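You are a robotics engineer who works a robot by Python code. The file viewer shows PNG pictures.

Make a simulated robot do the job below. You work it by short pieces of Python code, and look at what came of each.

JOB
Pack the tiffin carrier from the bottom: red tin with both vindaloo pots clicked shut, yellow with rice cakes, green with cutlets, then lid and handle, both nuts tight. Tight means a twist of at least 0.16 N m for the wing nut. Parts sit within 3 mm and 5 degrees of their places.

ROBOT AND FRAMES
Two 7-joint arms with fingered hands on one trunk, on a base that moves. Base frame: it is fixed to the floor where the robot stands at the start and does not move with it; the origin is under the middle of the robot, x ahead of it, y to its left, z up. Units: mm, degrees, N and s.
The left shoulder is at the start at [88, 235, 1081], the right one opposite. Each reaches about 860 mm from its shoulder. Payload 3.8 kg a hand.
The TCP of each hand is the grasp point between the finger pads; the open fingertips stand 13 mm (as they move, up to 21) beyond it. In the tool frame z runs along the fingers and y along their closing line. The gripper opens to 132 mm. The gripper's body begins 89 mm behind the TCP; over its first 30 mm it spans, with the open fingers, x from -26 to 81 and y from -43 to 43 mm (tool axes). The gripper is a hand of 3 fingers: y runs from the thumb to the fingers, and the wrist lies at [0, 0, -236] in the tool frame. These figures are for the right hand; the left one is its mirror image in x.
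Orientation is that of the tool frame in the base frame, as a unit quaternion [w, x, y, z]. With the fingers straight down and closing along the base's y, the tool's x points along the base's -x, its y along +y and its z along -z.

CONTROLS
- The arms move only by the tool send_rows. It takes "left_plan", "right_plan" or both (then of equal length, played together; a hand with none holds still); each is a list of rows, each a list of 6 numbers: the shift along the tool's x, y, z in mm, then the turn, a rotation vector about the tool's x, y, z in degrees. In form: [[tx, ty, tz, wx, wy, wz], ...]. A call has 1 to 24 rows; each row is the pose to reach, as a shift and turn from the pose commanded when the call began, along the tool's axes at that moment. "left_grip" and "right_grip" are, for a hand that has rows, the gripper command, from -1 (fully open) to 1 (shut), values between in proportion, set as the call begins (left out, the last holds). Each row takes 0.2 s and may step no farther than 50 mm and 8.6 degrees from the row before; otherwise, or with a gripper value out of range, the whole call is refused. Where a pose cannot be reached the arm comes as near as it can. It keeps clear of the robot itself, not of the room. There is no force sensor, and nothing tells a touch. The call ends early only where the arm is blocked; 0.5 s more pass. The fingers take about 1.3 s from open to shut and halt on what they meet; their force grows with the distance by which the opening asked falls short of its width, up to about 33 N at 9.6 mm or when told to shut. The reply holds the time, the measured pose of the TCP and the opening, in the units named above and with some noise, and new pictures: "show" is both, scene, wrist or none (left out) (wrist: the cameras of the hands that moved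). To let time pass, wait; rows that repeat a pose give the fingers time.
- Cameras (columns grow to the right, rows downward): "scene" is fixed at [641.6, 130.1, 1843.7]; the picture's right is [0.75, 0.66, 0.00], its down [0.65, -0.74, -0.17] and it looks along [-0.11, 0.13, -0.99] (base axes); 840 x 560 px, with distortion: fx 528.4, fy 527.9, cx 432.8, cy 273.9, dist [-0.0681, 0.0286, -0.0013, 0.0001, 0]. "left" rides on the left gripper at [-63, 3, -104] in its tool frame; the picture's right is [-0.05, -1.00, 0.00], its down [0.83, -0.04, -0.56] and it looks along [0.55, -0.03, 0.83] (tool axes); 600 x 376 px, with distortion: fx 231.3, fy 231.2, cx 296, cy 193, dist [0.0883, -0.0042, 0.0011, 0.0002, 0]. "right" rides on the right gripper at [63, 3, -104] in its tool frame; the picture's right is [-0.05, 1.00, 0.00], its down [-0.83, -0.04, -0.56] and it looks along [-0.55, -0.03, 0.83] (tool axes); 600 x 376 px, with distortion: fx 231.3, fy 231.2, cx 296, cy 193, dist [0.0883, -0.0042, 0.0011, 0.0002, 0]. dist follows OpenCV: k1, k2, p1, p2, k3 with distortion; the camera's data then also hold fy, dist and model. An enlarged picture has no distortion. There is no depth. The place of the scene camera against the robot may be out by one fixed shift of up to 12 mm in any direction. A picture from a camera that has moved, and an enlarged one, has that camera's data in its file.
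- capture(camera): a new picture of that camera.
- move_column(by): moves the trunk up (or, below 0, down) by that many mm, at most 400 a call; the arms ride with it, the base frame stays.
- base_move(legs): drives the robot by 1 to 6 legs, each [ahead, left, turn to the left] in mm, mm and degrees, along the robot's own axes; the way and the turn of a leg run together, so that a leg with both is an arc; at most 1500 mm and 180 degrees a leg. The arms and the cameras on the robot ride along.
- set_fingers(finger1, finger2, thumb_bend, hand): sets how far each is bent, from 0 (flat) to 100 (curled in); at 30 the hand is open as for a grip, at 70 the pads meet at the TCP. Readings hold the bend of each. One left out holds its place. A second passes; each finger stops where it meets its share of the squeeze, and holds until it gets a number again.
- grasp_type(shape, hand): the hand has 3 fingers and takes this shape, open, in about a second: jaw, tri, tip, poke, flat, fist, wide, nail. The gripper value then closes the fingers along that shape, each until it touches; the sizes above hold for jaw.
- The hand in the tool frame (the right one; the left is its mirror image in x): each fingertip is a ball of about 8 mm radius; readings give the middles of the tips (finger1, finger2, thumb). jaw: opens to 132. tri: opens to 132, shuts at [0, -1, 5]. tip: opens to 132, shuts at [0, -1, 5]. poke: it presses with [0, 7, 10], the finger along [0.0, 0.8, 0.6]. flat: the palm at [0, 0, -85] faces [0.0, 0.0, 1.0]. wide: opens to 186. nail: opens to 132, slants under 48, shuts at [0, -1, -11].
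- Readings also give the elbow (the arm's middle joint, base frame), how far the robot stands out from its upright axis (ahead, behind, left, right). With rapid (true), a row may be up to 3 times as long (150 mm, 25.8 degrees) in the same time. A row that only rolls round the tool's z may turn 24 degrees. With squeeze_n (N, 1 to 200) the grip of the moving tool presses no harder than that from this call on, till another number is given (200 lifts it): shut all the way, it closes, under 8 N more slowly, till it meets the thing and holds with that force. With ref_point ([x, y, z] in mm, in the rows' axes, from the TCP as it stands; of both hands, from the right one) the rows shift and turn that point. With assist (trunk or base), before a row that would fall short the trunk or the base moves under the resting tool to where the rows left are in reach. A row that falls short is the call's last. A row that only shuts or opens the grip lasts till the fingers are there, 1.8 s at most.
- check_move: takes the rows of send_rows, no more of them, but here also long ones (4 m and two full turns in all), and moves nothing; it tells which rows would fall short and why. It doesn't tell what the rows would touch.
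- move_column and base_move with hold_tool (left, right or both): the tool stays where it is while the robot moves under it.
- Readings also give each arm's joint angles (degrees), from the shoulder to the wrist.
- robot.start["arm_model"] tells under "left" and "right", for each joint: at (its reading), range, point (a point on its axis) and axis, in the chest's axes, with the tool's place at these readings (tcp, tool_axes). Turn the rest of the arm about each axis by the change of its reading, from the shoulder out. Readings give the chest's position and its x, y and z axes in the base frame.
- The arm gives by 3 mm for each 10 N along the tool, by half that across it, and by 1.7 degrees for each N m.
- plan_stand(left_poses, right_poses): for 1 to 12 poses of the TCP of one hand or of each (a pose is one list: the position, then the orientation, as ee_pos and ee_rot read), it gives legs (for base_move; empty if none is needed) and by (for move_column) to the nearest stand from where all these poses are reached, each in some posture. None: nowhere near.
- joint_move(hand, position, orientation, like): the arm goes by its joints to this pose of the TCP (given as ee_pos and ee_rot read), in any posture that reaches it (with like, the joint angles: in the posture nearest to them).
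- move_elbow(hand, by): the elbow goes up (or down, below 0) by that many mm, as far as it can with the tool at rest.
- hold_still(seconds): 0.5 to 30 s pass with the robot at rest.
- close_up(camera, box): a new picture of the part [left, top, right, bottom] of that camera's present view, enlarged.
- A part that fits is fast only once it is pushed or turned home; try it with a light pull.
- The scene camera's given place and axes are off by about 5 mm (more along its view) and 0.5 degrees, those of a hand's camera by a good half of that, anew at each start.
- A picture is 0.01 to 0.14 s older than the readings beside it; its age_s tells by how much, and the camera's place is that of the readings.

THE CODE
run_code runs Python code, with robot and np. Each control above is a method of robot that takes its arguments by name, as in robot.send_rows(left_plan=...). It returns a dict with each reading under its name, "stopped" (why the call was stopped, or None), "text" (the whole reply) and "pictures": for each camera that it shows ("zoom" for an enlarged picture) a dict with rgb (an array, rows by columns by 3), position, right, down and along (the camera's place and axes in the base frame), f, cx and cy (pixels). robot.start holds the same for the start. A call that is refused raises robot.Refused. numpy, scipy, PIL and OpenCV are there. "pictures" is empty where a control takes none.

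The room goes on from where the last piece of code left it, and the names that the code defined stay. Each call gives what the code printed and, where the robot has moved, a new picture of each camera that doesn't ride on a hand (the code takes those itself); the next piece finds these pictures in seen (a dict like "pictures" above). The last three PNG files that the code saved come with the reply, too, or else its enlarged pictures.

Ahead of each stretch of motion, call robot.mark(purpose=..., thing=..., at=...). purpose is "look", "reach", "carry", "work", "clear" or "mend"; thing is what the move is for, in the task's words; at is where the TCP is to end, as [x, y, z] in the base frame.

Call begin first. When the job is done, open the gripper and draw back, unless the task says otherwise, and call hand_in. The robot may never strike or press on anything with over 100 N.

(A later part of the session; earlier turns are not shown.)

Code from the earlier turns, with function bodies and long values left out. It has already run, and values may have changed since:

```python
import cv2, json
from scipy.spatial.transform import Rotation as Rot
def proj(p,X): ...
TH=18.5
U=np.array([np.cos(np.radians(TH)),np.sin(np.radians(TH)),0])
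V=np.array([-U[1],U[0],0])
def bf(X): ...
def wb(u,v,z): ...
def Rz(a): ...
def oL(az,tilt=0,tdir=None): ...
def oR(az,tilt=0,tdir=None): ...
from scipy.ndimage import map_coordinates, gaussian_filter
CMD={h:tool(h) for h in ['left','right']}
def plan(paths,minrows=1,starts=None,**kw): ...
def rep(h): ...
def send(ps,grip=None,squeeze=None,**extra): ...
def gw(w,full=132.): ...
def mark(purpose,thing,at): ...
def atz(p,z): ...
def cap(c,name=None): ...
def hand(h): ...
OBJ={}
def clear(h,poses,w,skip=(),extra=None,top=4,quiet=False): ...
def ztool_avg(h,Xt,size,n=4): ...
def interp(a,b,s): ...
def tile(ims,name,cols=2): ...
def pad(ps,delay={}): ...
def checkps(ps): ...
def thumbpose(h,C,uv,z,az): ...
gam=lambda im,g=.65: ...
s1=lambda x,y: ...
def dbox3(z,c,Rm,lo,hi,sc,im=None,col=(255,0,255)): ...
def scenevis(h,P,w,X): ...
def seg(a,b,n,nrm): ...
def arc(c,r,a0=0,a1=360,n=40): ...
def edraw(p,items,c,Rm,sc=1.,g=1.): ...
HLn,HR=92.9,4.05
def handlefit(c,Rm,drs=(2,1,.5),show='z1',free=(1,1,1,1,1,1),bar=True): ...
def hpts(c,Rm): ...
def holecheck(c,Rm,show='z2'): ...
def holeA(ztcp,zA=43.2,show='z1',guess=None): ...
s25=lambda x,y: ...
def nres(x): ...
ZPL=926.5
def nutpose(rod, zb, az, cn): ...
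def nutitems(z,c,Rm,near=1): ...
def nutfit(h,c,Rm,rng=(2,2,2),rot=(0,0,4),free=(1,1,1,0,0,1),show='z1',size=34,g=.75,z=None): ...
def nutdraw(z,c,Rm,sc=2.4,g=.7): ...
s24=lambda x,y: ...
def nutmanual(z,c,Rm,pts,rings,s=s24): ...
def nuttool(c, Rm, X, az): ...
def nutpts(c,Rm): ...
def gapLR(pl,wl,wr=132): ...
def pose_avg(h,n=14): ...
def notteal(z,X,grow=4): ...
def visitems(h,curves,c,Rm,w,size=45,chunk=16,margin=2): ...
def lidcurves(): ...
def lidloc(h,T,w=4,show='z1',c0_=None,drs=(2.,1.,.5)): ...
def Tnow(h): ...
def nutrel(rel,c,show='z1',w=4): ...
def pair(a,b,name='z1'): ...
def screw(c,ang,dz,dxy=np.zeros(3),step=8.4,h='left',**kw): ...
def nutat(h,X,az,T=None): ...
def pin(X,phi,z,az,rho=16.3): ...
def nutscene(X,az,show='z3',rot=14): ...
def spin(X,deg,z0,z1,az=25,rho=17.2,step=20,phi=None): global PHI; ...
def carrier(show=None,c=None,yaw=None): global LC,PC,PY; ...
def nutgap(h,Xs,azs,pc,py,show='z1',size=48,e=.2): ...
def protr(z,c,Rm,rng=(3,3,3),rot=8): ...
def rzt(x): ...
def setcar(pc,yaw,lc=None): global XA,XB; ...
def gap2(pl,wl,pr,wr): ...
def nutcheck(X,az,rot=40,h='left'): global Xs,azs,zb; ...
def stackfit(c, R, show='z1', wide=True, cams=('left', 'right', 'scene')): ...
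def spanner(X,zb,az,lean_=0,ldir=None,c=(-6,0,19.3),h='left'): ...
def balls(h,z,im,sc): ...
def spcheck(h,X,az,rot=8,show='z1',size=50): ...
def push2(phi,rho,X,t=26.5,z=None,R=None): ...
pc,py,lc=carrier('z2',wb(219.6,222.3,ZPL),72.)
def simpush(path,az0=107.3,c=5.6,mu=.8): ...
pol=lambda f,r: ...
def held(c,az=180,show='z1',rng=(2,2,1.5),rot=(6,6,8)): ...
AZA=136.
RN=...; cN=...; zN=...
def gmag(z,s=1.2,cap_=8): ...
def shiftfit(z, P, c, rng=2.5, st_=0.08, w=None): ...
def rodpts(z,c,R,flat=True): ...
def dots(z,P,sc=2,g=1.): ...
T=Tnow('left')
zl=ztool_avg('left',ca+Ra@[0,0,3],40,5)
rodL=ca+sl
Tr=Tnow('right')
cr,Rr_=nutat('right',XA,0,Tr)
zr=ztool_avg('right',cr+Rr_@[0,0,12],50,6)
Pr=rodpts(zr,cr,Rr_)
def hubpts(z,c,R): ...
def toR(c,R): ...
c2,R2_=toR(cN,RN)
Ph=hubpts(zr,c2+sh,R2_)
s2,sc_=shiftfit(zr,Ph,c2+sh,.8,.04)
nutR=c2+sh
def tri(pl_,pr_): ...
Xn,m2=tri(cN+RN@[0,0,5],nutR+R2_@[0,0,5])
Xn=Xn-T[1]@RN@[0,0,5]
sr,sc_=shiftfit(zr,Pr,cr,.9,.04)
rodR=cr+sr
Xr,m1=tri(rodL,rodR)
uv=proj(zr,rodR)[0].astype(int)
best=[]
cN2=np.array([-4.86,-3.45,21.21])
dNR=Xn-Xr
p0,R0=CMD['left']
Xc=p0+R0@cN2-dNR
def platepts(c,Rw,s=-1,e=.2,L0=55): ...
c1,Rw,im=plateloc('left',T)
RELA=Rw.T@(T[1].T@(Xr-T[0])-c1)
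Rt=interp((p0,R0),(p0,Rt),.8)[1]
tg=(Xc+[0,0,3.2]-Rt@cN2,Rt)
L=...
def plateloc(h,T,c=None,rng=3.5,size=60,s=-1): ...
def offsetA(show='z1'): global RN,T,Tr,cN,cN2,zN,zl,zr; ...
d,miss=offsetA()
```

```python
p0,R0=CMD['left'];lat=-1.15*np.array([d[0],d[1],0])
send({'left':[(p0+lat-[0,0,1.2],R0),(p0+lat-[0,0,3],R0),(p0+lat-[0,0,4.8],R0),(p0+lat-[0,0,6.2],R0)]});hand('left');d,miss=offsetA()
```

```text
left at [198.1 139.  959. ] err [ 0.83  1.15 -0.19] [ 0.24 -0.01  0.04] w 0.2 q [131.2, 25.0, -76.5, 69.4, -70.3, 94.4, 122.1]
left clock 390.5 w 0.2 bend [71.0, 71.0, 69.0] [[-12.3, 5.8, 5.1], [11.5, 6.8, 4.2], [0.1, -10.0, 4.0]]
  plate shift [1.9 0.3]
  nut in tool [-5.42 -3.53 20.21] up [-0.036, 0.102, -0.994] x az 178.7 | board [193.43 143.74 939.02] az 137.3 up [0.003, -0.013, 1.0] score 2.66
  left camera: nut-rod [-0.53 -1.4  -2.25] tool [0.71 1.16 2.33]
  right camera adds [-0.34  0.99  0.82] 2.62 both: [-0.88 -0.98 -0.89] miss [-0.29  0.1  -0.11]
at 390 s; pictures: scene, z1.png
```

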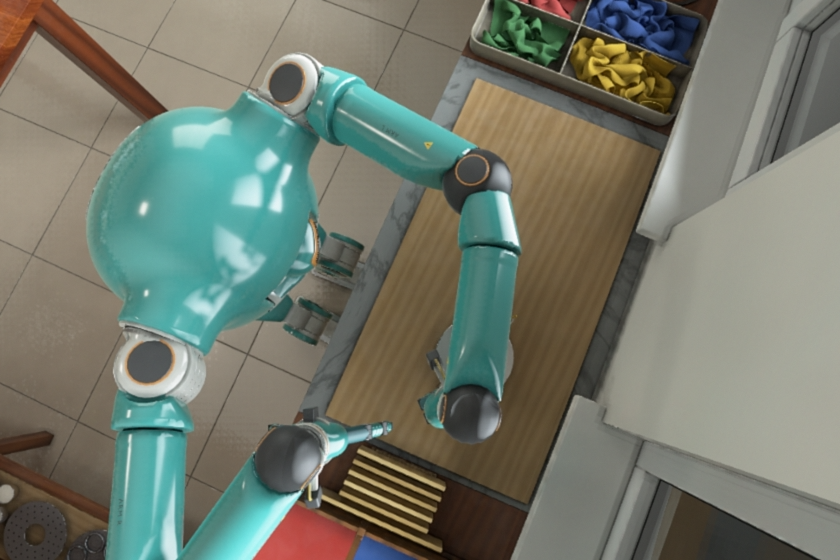

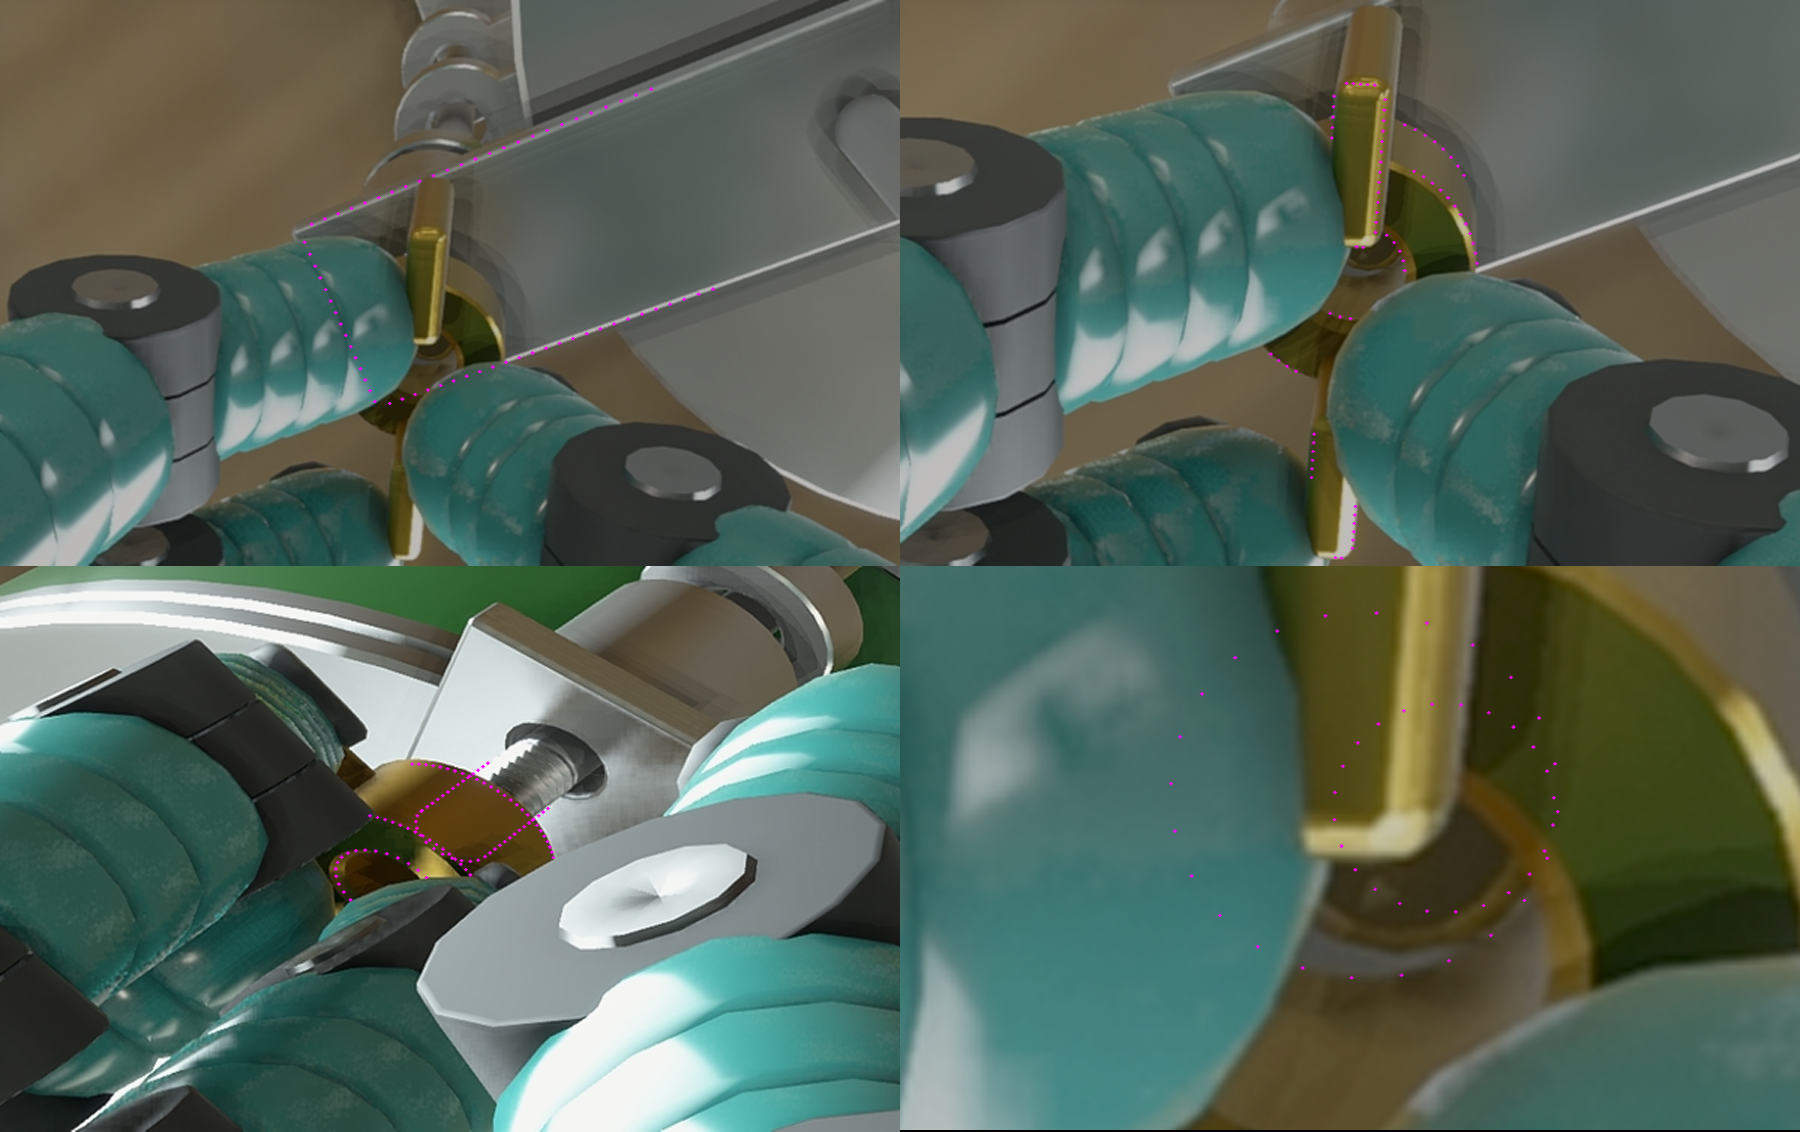

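```python
p0,R0=CMD['left'];lat=.4*U+.3*V
send({'left':[(p0+lat-[0,0,dz],R0) for dz in(1.5,3.5,5.3,6.5,7.2)]});hand('left');d,miss=offsetA()
```

```text
left at [196.9 139.2 954. ] err [-0.65  0.54  2.01] [ 0.21 -0.12  0.05] w 0.2 q [130.6, 25.1, -76.8, 69.9, -70.7, 93.7, 122.2]
left clock 391.7 w 0.2 bend [71.0, 71.0, 69.0] [[-12.3, 5.8, 5.1], [12.2, 5.2, 4.3], [0.3, -9.9, 3.1]]
  plate shift [3.5 0.8]
  nut in tool [-6.   -3.48 19.16] up [-0.028, 0.096, -0.995] x az 179.4 | board [193.49 144.45 932.89] az 136.6 up [0.013, -0.014, 1.0] score 2.69
  left camera: nut-rod [-1.45 -3.47 -7.73] tool [1.74 2.79 7.94]
  right camera adds [-0.    1.33  1.36] 2.7 both: [-1.99 -2.84 -5.69] miss [ 0.06 -0.02  0.02]
at 392 s; pictures: scene, z1.png
```

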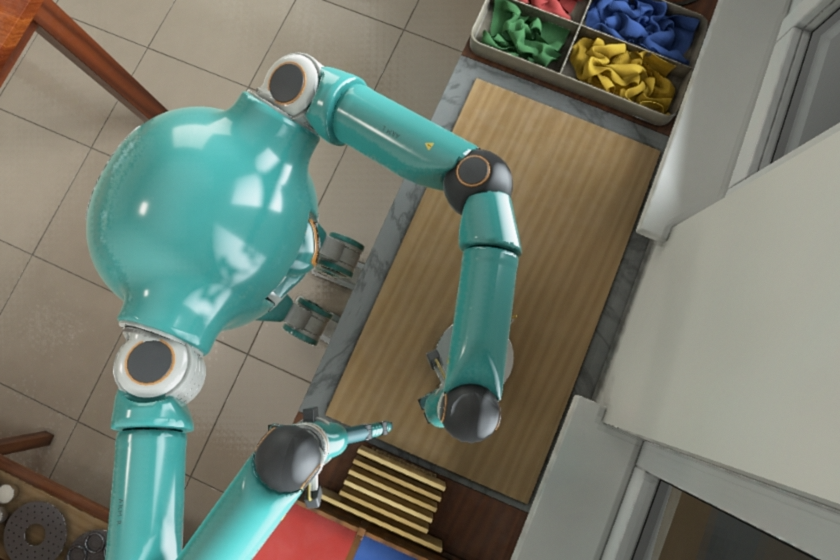

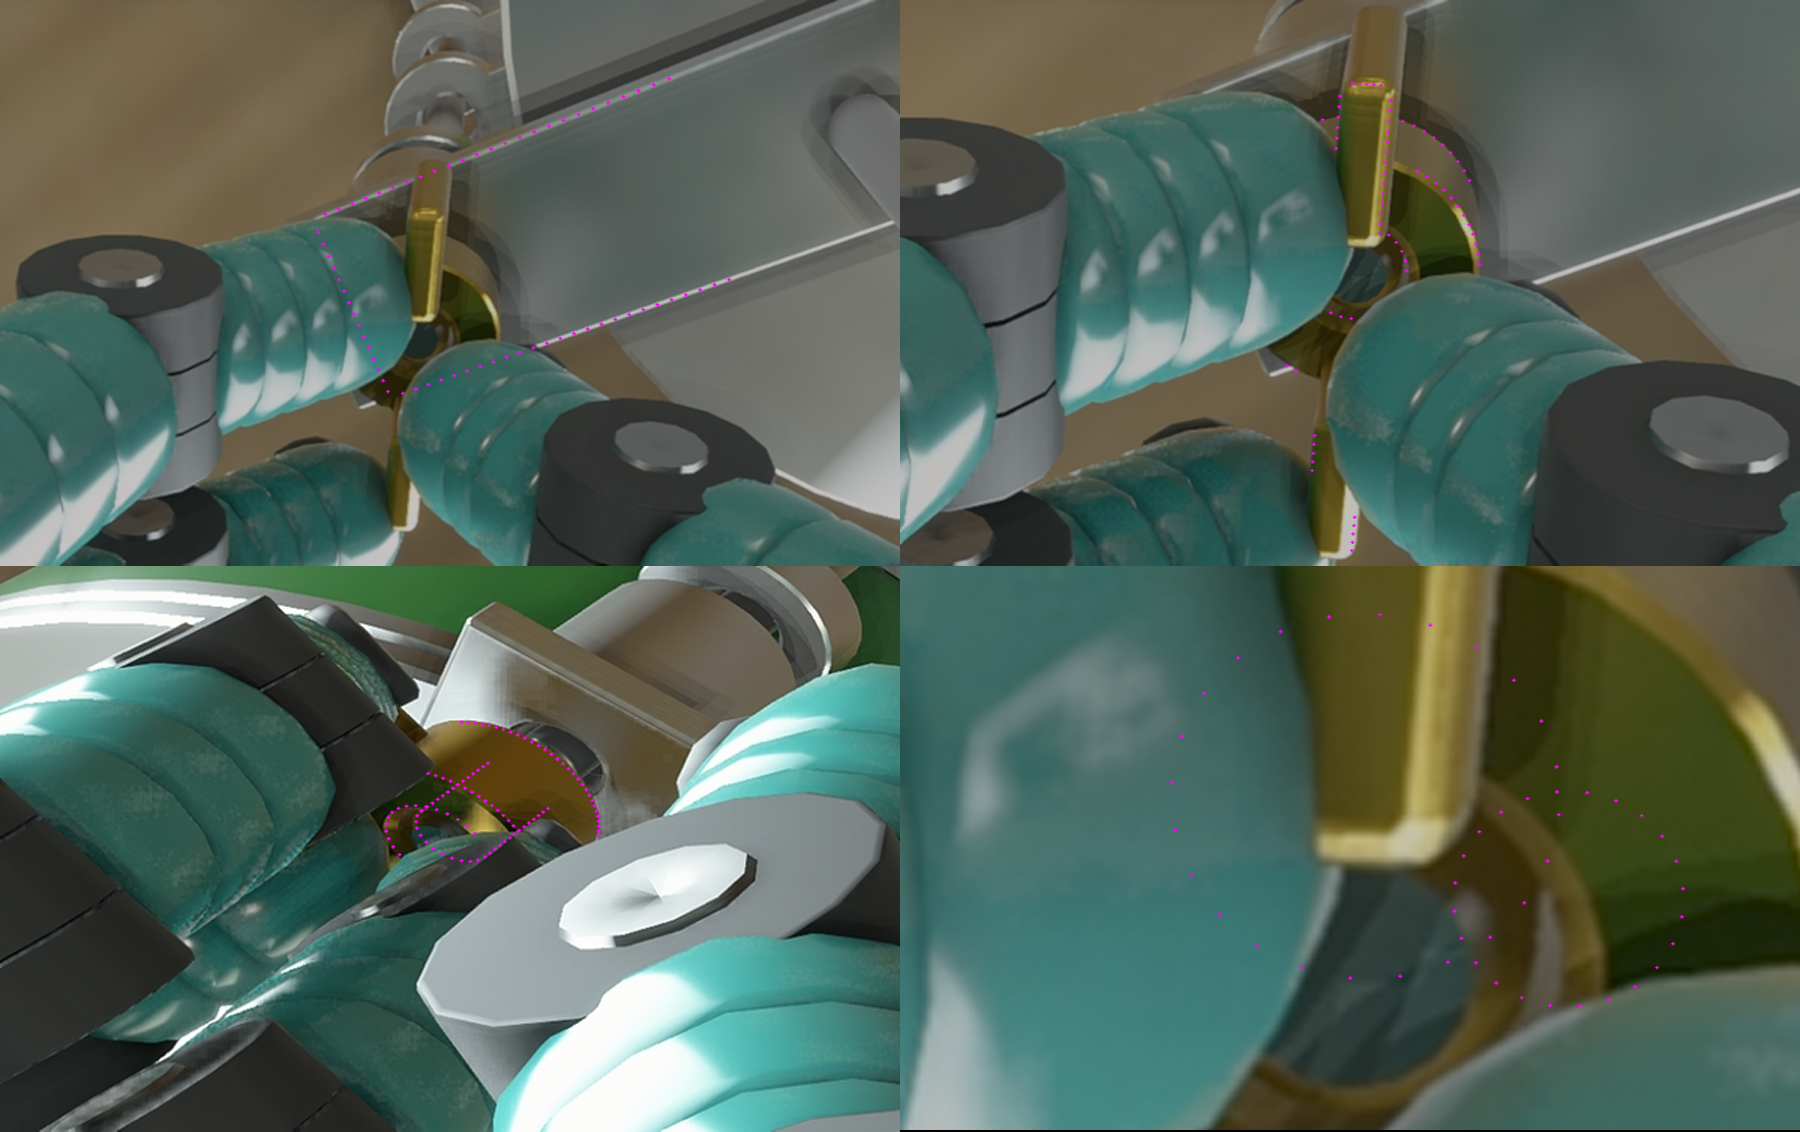

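```python
def depthR(d0,show='z1',tilt=True):
    global Tr,zr
    Tr=Tnow('right');zr=ztool_avg('right',rodR+Rr_@[0,0,-4],40,6);c2=rodR-Rr_@[0,0,d0];Ph=hubpts(zr,c2,Rr_);sh,sc_=shiftfit(zr,Ph,c2,2.2,.05);Ph=hubpts(zr,c2+sh,Rr_);s2,sc_=shiftfit(zr,Ph,c2+sh,.6,.03);sh=sh+s2
    b=c2+sh-np.array(zr['position']);t=np.linalg.lstsq(np.c_[Rr_[:,2],-b],sh,rcond=None)[0];print('  depth on rod',round(d0-t[0],2),'lateral miss',(Rz(-TH)@Tr[1]@(sh+t[1]*b-t[0]*Rr_[:,2])).round(2),round(sc_,2))
    if show: tile([dots(zr,np.vstack([Ph+s2,Pr[:40:2]+sr]),2,.8)],show,1)
    return d0-t[0]
dep=depthR(7);print(Tnow('left')[0]-CMD['left'][0])
```

```text
depth on rod 8.5 lateral miss [-0.11  0.07 -0.  ] 2.65
[ 0.18 -0.32  1.95]
at 392 s; pictures: z1.png
```

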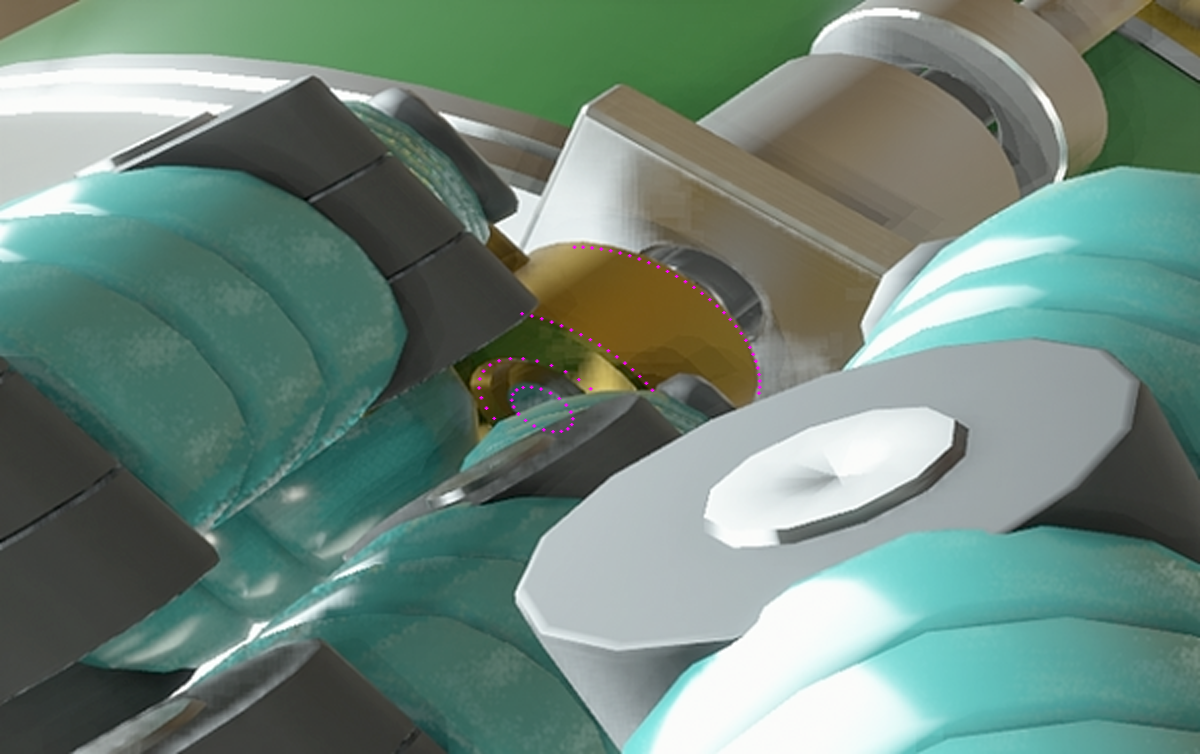

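```python
cA=np.array([-5.5,-3.5,20.2]);rows=screw(cA,112,-.6,step=8.0)
print([round(float(clear('left',[p],2,skip=('rodAt',),quiet=True)[0][1]),1) for p in rows],min(gap2(p,2,CMD['right'],158) for p in rows))
if checkps({'left':rows}):
    mark('work','second wing nut: start it on the thread',rows[-1][0])
    send({'left':rows});hand('left')
    z=ztool_avg('left',cN+RN@[0,0,9],40,5);Rg=RN@Rot.from_rotvec([0,0,np.radians(6)]).as_matrix();cN,RN,im1=nutfit('left',cN,Rg,rng=(2,2,1.5),rot=(6,6,12),free=(1,1,1,1,1,1),show=None,z=z);tile([im1,cv2.resize(gam(z['rgb'],.6),None,fx=1.5,fy=1.5,interpolation=cv2.INTER_CUBIC)],'z2',2);dep=depthR(8.5)
```

```text
[11.6, 11.5, 11.5, 11.4, 11.4, 11.4, 11.3, 11.3, 11.2, 11.2, 11.1, 11.1, 11.1, 9.0] 41
14 rows; every row is in reach
left at [189.  142.7 952.8] err [1.73 0.33 1.41] [ 0.11 -0.21  0.03] w 0.2 q [129.8, 20.9, -72.7, 72.1, -80.7, 102.1, 16.1]
left clock 394.9 w 0.2 bend [70.0, 71.0, 69.0] [[-11.9, 7.1, 6.4], [12.2, 5.2, 4.3], [0.3, -9.9, 3.1]]
  nut in tool [-6.03 -2.93 19.75] up [-0.008, 0.075, -0.997] x az 177.3 | board [194.01 144.76 931.76] az 26.7 up [-0.027, -0.034, 0.999] score 2.75
  depth on rod 8.96 lateral miss [ 0.16 -0.11 -0.  ] 2.44
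at 395 s; pictures: scene, z2.png, z1.png
```

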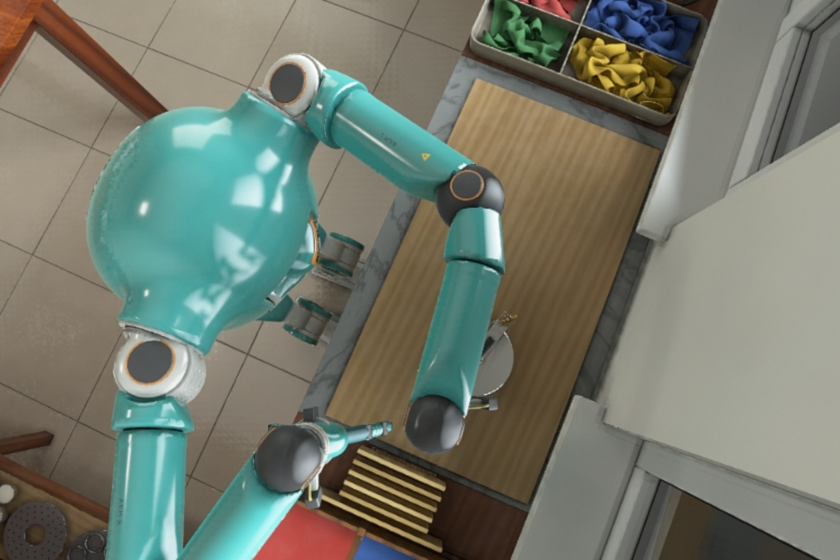

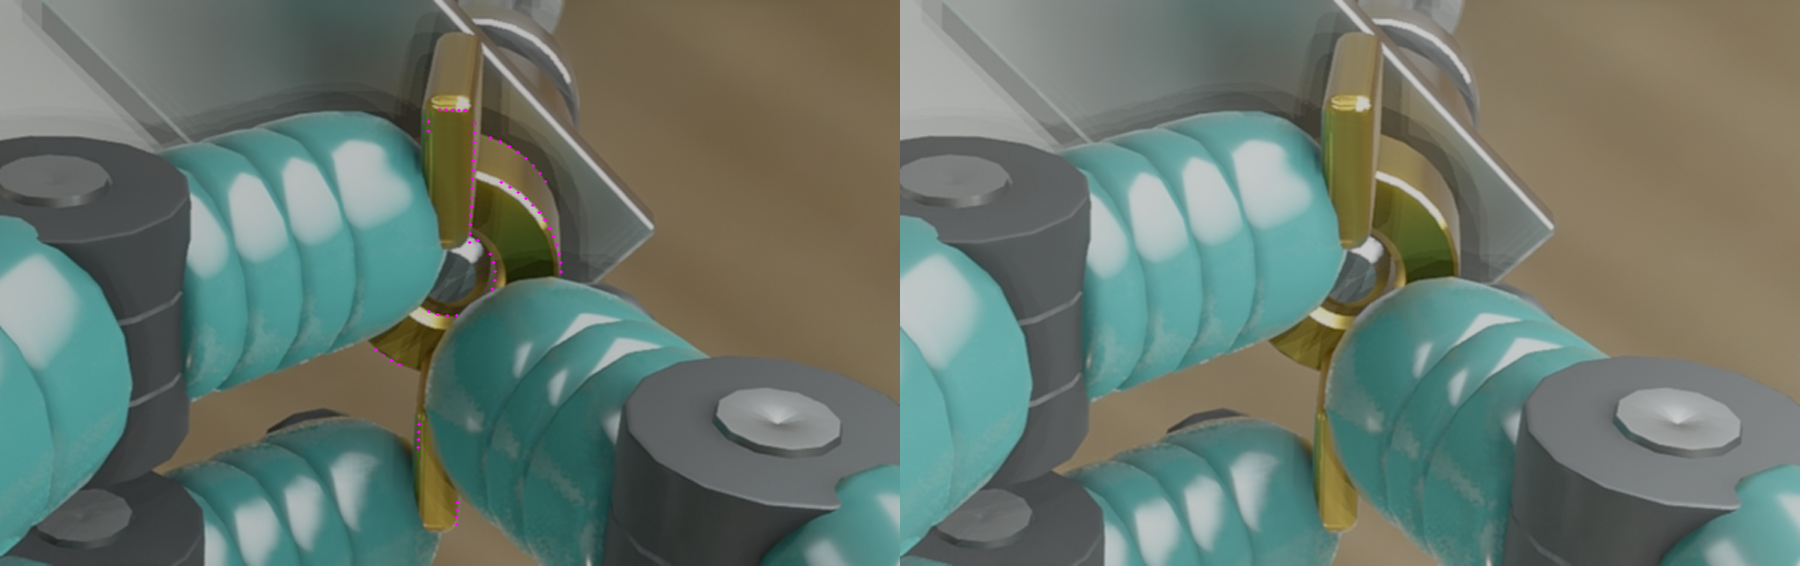

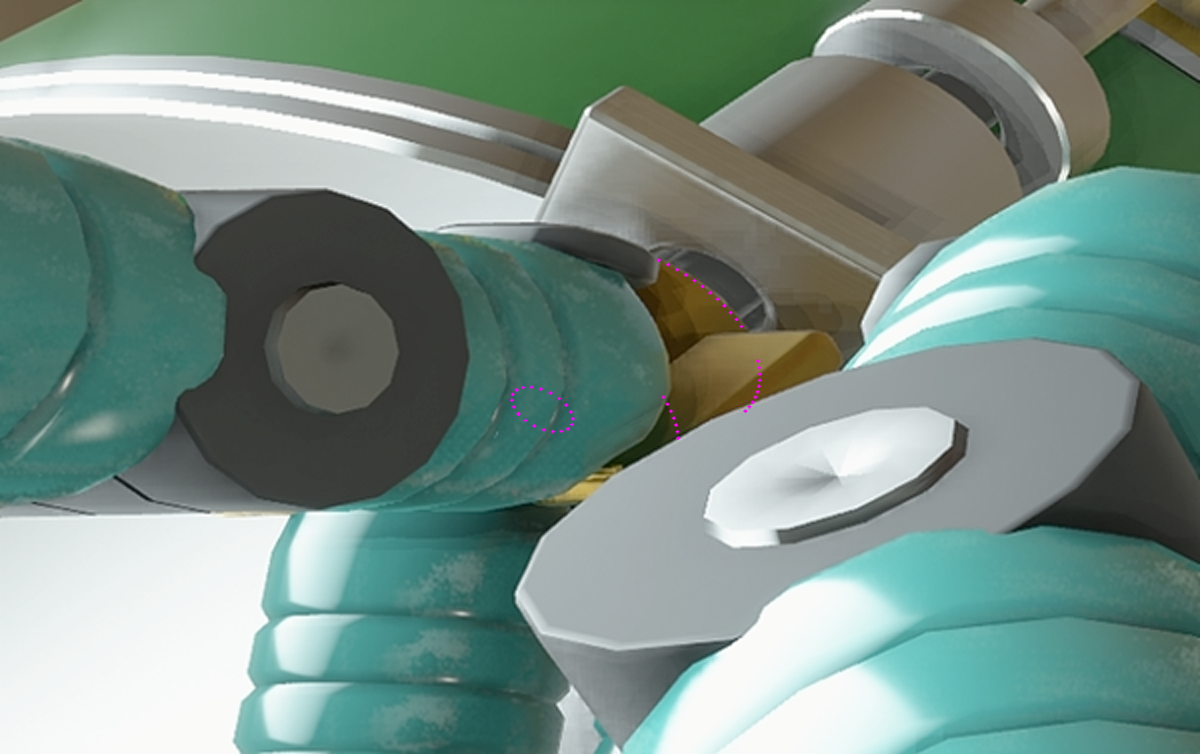

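```python
p0,R0=CMD['left'];mark('clear','second wing nut: let go',p0+[0,0,25])
send({'left':[(p0+[0,0,1],R0)]*4},{'left':gw(20,186)},33);hand('left')
T=Tnow('left');cn,Rn=nutat('left',wb(194.8,144.0,932.3),26.5,T);z=ztool_avg('left',cn+Rn@[0,0,8],36,5);hh,im=protr(z,cn,Rn,(2.5,2.5,1.5),6)
dep=depthR(8.5,show=None);tile([im,cv2.resize(gam(zr['rgb'],.8),None,fx=1.5,fy=1.5,interpolation=cv2.INTER_CUBIC)],'z1',2)
```

```text
left at [186.7 142.  953.6] err [-0.17 -0.97  1.21] [ 0.   -0.26  0.14] w 19.2 q [129.7, 21.0, -72.6, 72.3, -80.5, 102.0, 16.4]
left clock 396.2 w 19.2 bend [64.0, 64.0, 64.0] [[-12.3, 19.1, 5.2], [11.9, 18.3, 5.2], [0.1, -20.3, 3.7]]
  nut in tool [-6.32 -3.16 21.32] up [-0.05, 0.092, -0.995] x az 175.9 | board [194.37 144.84 931.19] az 28.2 up [0.004, -0.002, 1.0] score 2.58
  rod top above nut base 8.3 r 2.0 dx 0 score 2.45
  depth on rod 8.78 lateral miss [-0.07  0.04 -0.  ] 2.56
at 396 s; pictures: scene, z1.png
```

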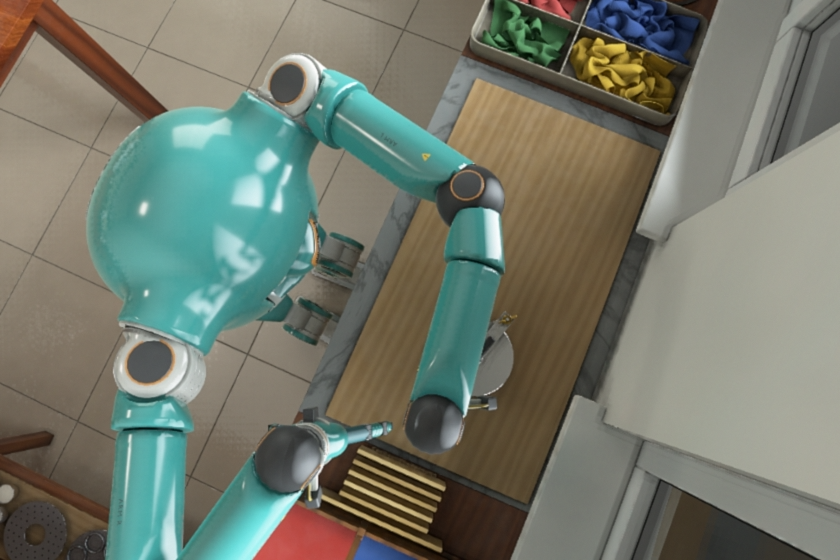

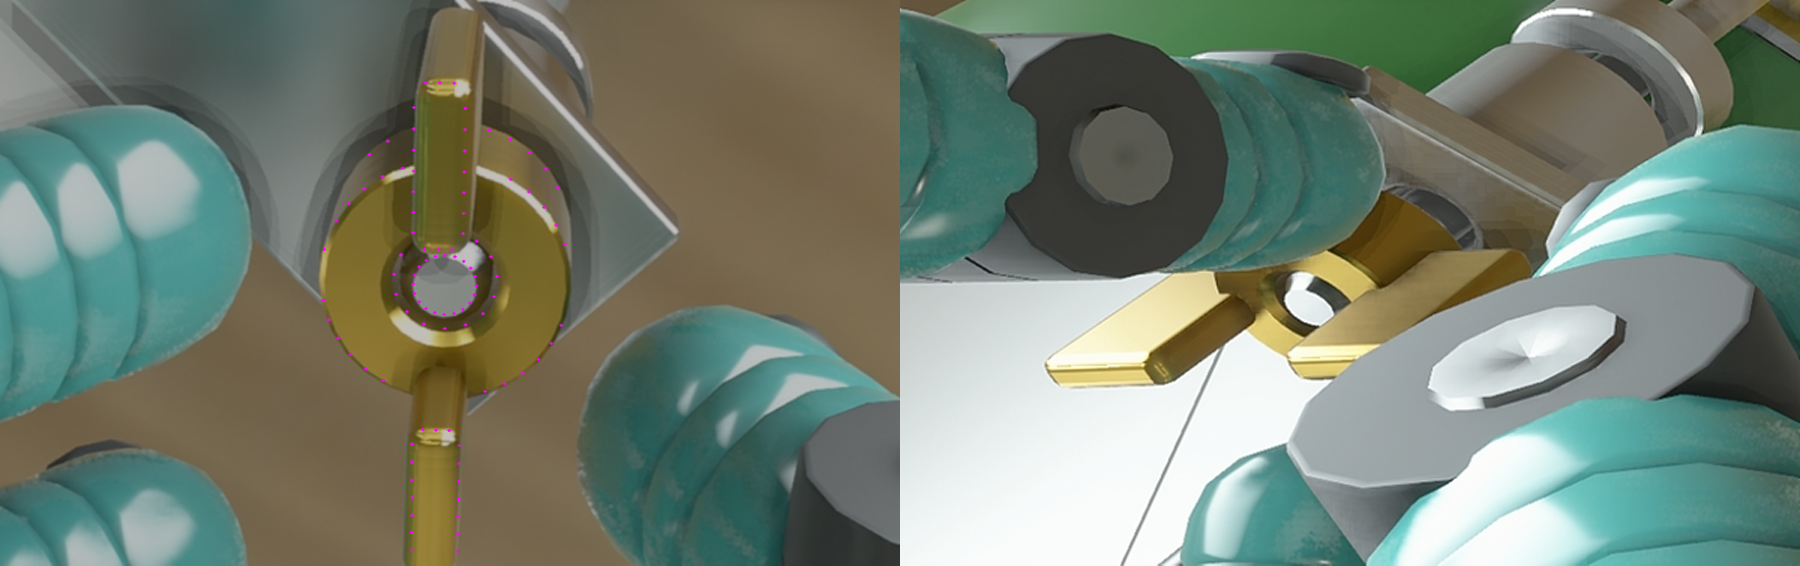

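```python
XA=wb(195.0,143.9,940.8);OBJ['nut2']=(XA,16,932,950.5,None);OBJ['rodAt']=(XA,)+tuple(OBJ['rodAt'][1:])
RHL=oL(py,15,py+180);print((Rz(-TH)@RHL[:,2]).round(2));PHL=wb(219.5,221.5,901)
AZP=298.;PHI=275.
def pinR(X,phi,z,rho=16.3,az=None):
    az=AZP if az is None else az;return thumbpose('right',X+1.7*oR(az)[:,1],(rho*np.cos(np.radians(phi)),rho*np.sin(np.radians(phi))),z,az)
p0,R0=CMD['left'];midL=PHL-RHL[:,2]*48
pathL=[(p0+[0,0,14],interp((p0,R0),(midL,RHL),.25)[1],12),(atz(midL,958),RHL,35),(PHL,RHL)]
L=plan({'left':pathL},v0=2,a=9,v=30)['left'];L=[(p0+[0,0,1],R0)]+L
pre=pinR(XA,272,946.5,19)
pathR=[(pre[0]+[0,0,32]-14*V-12*U,pre[1],30),pre];Rr_rows=plan({'right':pathR},v=30)['right']
ps=pad({'left':L,'right':Rr_rows},{'right':max(0,len(L)-len(Rr_rows)+1)});ws=[min(158,20+25*i) for i in range(len(ps['left']))]
print(len(L),len(Rr_rows));print([(k,round(float(v))) for k,v in [clear('left',[p],w,quiet=True,skip=('rodAt',))[0] for p,w in zip(ps['left'],ws)]])
print([(k,round(float(v))) for k,v in [clear('right',[p],132,quiet=True)[0] for p in ps['right']]]);print([gap2(a,w,b,140) for a,b,w in zip(ps['left'],ps['right'],ws)]);checkps(ps)
print([gap2((PHL,RHL),136,pinR(XA,f,943),132) for f in range(0,360,45)],[gap2((PHL,RHL),136,spanner(XA,928.7,a,3,py,h='right'),12) for a in range(320,180,-15)])
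print([(a,round(float(min(v for k,v in clear('right',[spanner(XA,928.7,a,3,py,h='right')],14,skip=('nut2','rodAt'),quiet=True) if k[:3] in('bar','pos'))),1)) for a in (325,315,305,295,215,205,195,185)])
```

```text
[-0.08 -0.25 -0.97]
13 7
[('nut2', -7), ('nut2', 5), ('nut2', 16), ('nut2', 27), ('nut2', 34), ('lid', 45), ('lid', 48), ('lid', 46), ('lid', 41), ('lid', 31), ('lid', 17), ('lid', 11), ('lid', 7), ('lid', 7)]
[('rack2', 102), ('rack2', 102), ('rack2', 102), ('rack2', 102), ('rack2', 102), ('rack2', 102), ('rack2', 102), ('nut2', 93), ('nut2', 73), ('nut2', 49), ('nut2', 29), ('nut2', 11), ('nut2', -1), ('nut2', -4)]
[54, 56, 61, 72, 87, 108, 132, 146, 144, 129, 109, 92, 85, 84]
14 rows; every row is in reach
[67, 59, 60, 65, 77, 86, 86, 78] [27, 31, 35, 36, 33, 33, 36, 33, 26, 22]
[(325, 2.8), (315, 10.1), (305, 17.1), (295, 23.6), (215, 14.3), (205, 8.1), (195, 1.4), (185, -4.8)]
at 396 s; pictures: scene
```

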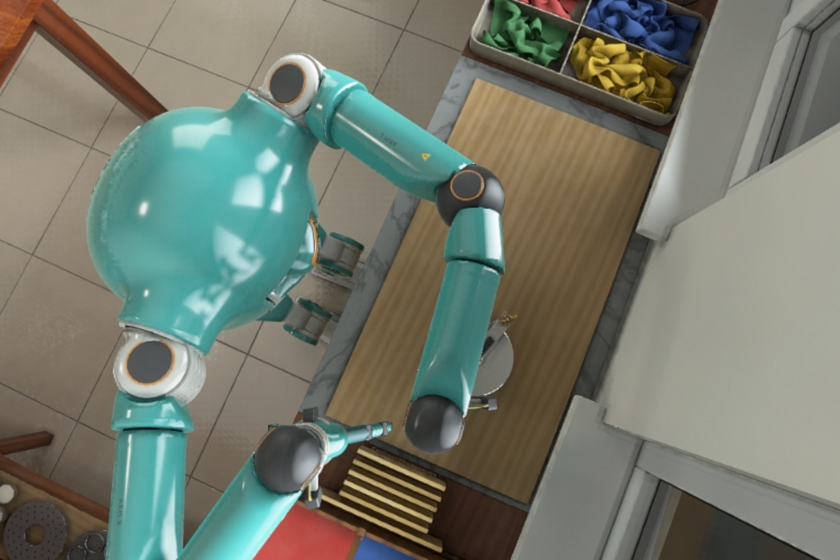

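```python
ws=[min(158,max(20,20+20*(i-1))) for i in range(len(ps['left']))];cl=[clear('left',[p],w,quiet=True,skip=('rodAt','nut2'))[0] for p,w in zip(ps['left'],ws)];print([(k,round(float(v))) for k,v in cl])
if min(v for k,v in cl)>3:
    mark('reach','carrier: left hand to hold the top tin, right thumb to the second wing nut',pre[0])
    send(ps,{'left':gw(158,186),'right':gw(132,186)},33);hand('left');hand('right')
    pl=cap('left');Tr=Tnow('right');cn,Rn=nutat('right',atz(XA,932.4),28,Tr);z=ztool_avg('right',cn+Rn@[0,0,8],50,4)
    cn,Rn,im=nutfit('right',cn,Rn,rng=(3,3,1),rot=(0,0,6),show=None,z=z);print(Tr[0]-CMD['right'][0])
    Xs,azs=nutscene(atz(XA,932.4),28,show='z3',rot=10)
    tile([balls('right',z,im,1.5),cv2.resize(gam(pl['rgb'],.8),None,fx=1.5,fy=1.5)],'z1',2)
```

```text
[('bar0', 9), ('bar0', 10), ('bar0', 13), ('bar0', 18), ('bar0', 26), ('bar3', 38), ('lid', 37), ('lid', 38), ('lid', 41), ('lid', 31), ('lid', 17), ('lid', 11), ('lid', 7), ('lid', 7)]
left at [221.1 221.8 900.8] err [ 1.45  0.84 -0.2 ] [ 0.05 -0.03 -0.02] w 160.1 q [114.7, 44.9, -68.8, 91.4, -78.0, 83.3, 56.7]
right at [128.6  90.8 948. ] err [ 0.01  1.75 -2.7 ] [0.15 0.06 0.07] w 132.2 q [112.8, 69.7, -59.9, 121.4, 106.0, -99.0, -130.2]
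left clock 399.4 w 160.1 bend [18.0, 18.0, 9.0] [[-12.1, 87.2, -3.3], [12.0, 87.5, -3.0], [0.3, -87.7, -4.3]]
right clock 399.4 w 132.2 bend [30.0, 30.0, 29.0] [[12.0, 73.5, 4.5], [-12.8, 74.2, 4.9], [0.1, -74.8, 3.7]]
  nut in tool [-17.06 -85.27  16.81] up [-0.002, -0.001, -1.0] x az -97.4 | board [195.3  144.27 933.89] az 35.4 up [-0.0, 0.002, 1.0] score 2.47
[-1.07  1.09 -2.64]
  scene nut [195.29 143.7  932.4 ] az 27.1
at 399 s; pictures: scene, z3.png, z1.png
```

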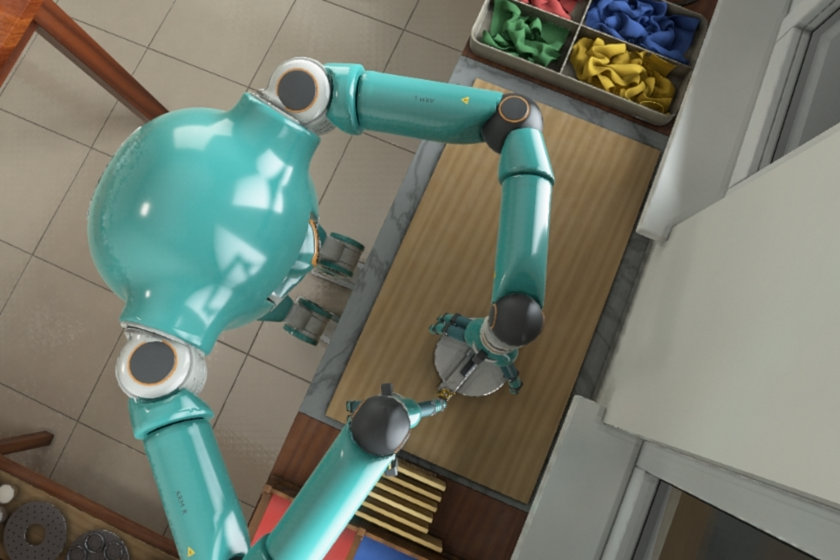

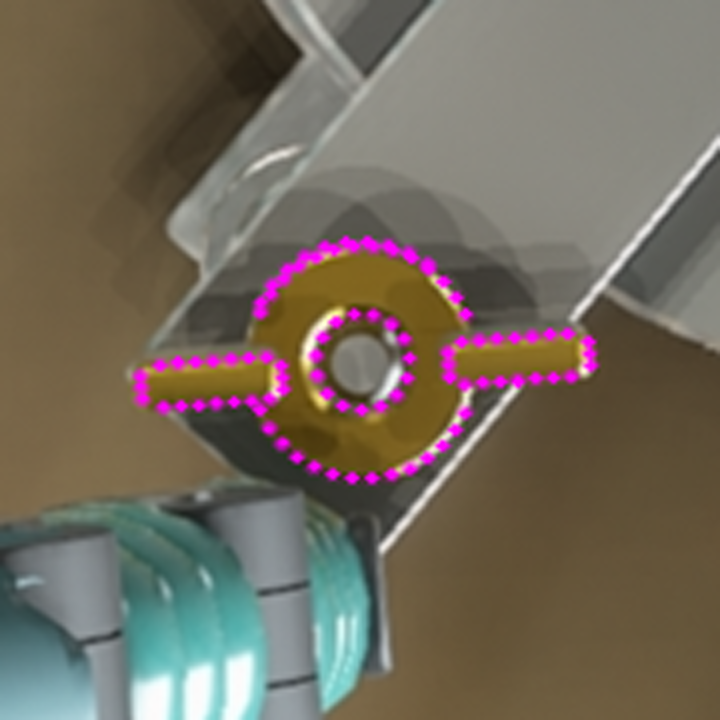

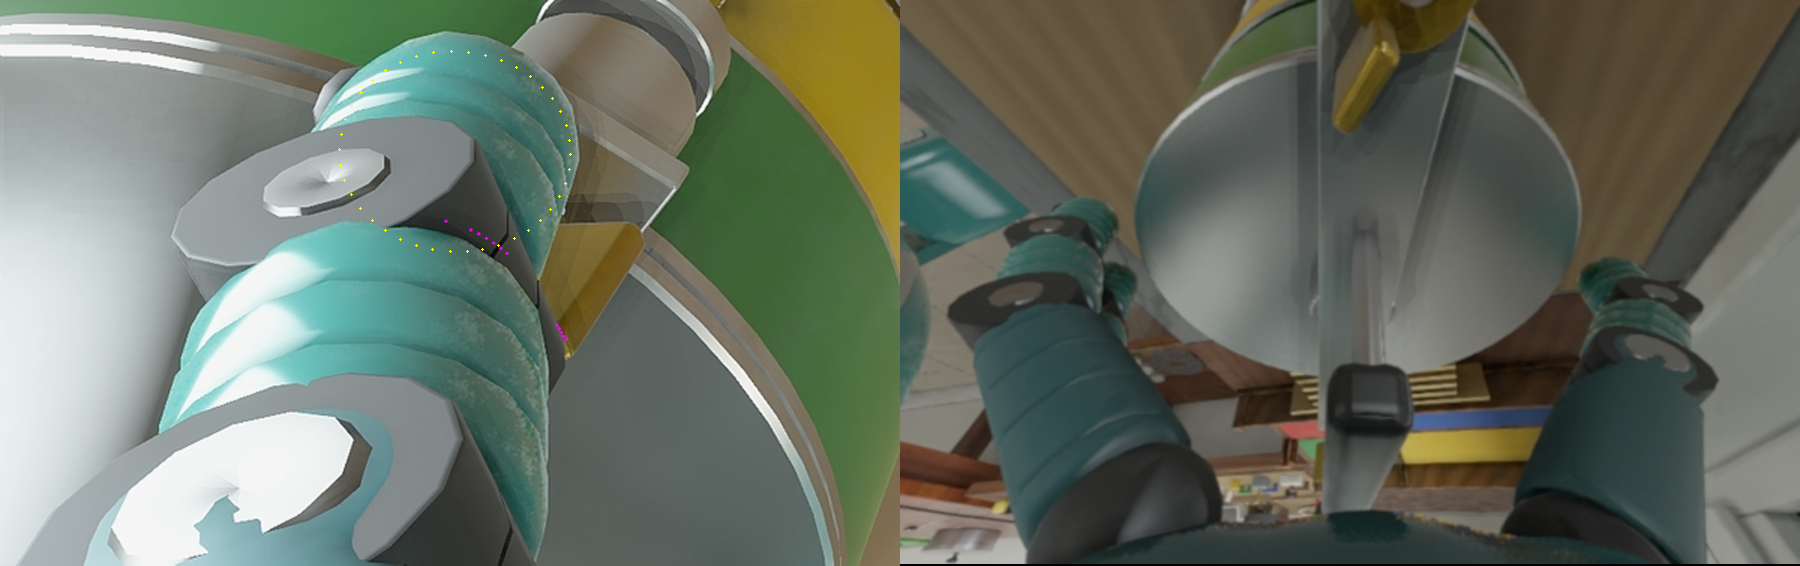

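```python
offR=np.array([-1.1,.7,-2.4]);CMD['right']=(CMD['right'][0]+offR,CMD['right'][1])
mark('reach','carrier: grip the top tin',CMD['left'][0])
send({'left':[CMD['left']]},{'left':1},33);hand('left')
Xs,azs=nutscene(atz(XA,932.4),27,show=None,rot=6);XA=atz(Xs,940.8)
def spinR(X,deg,z0,z1,rho=16.3,step=22.5):
    global PHI
    f0=PHI;n=int(np.ceil(deg/step));rows=[pinR(X,f0-deg*i/n,z0+(z1-z0)*i/n,rho) for i in range(1,n+1)];PHI=(f0-deg)%360;return rows
PHI=272.;rows=spinR(XA,572,946.3,945,step=24)
mark('work','second wing nut: spin it down with the thumb',rows[-1][0])
send({'right':rows});hand('right');hand('left');rep('left')
def protr(z,c,Rm,rng=(3,3,3),rot=8,h='left'):
    c,Rm,im=nutfit(h,c,Rm,rng=rng,rot=(0,0,rot),show=None,z=z);G=gmag(z,1.2,6);best=[];o_=Rm.T@(np.array(z['position'])-c);l=np.array([-o_[1],o_[0],0]);l/=np.linalg.norm(l)
    for r in (1.8,1.9,2.):
        P=arc((0,0,0),r,0,360,60)[0]
        for hh in np.arange(7,14.5,.05):
            for dx in (-.3,-.15,0,.15,.3):
                uv=proj(z,c+(P+[0,0,hh]+dx*l)@Rm.T);best.append((map_coordinates(G,[uv[:,1],uv[:,0]],order=1).mean(),r,hh,dx))
    s,r,hh,dx=max(best);print('  rod top above nut base',round(hh,2),'r',r,'dx',dx,'score',round(s,2))
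    return hh,edraw(z,[(0,arc((0,0,hh)+dx*l,r,0,360,40)[0])]+nutitems(z,c,Rm),c,Rm,1.5,.75)
def nutcheck(X,az,rot=40,h='right'):
    global Xs,azs
    Xs,azs=nutscene(X,az,show='z3',rot=rot);T=Tnow(h);cn,Rn=nutat(h,Xs,azs,T);z=ztool_avg(h,cn+Rn@[0,0,7],40,4);hh,im=protr(z,cn,Rn,(2.5,2.5,2),5,h);tile([balls(h,z,im,1.5)],'z1',1);return hh
h_=nutcheck(atz(XA,931),23)
```

```text
left at [220.3 221.3 903.1] err [0.85 0.04 2.1 ] [-0.03 -0.09  0.15] w 128.5 q [114.8, 44.9, -68.7, 91.3, -77.9, 83.3, 56.8]
left clock 401.1 w 128.5 bend [31.0, 30.0, 31.0] [[-12.3, 73.1, 4.9], [12.5, 73.6, 5.0], [-0.3, -73.2, 3.9]]
  scene nut [195.12 143.58 932.4 ] az 27.1
right at [135.4 121.2 951.8] err [ 0.   -0.75  2.6 ] [0.3  0.13 0.32] w 131.1 q [114.1, 63.5, -60.4, 117.8, 104.8, -99.9, -127.9]
right clock 406.4 w 131.1 bend [30.0, 30.0, 31.0] [[12.0, 73.5, 4.5], [-12.8, 74.2, 4.9], [0.7, -78.1, 2.5]]
left clock 406.4 w 126.6 bend [32.0, 32.0, 31.0] [[-12.1, 71.0, 5.0], [11.6, 71.2, 5.0], [0.5, -73.1, 4.6]]
left at [219.2 222.4 901.7] err [-0.55  0.74  0.7 ] [-0.03 -0.11 -0.01] w 126.6 q [114.5, 44.8, -68.9, 91.4, -78.1, 83.2, 56.7]
Traceback (most recent call last):
  File "code340", line 23, in <module>
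    h_=nutcheck(atz(XA,931),23)
  File "code340", line 22, in nutcheck
    Xs,azs=nutscene(X,az,show='z3',rot=rot);T=Tnow(h);cn,Rn=nutat(h,Xs,azs,T);z=ztool_avg(h,cn+Rn@[0,0,7],40,4);hh,im=protr(z,cn,Rn,(2.5,2.5,2),5,h);tile([balls(h,z,im,1.5)],'z1',1);return hh
           ~~~~~~~~^^^^^^^^^^^^^^^^^^^^^^^^
  File "code290", line 5, in nutscene
    Rm=Rz(TH+az);it=nutitems(z,X,Rm);P=np.vstack([q[1] for q in it])
                                       ~~~~~~~~~^^^^^^^^^^^^^^^^^^^^
ValueError: need at least one array to concatenate
at 406 s; pictures: scene, 3638_zoom.png, 3640_zoom.png, 3642_zoom.png
```

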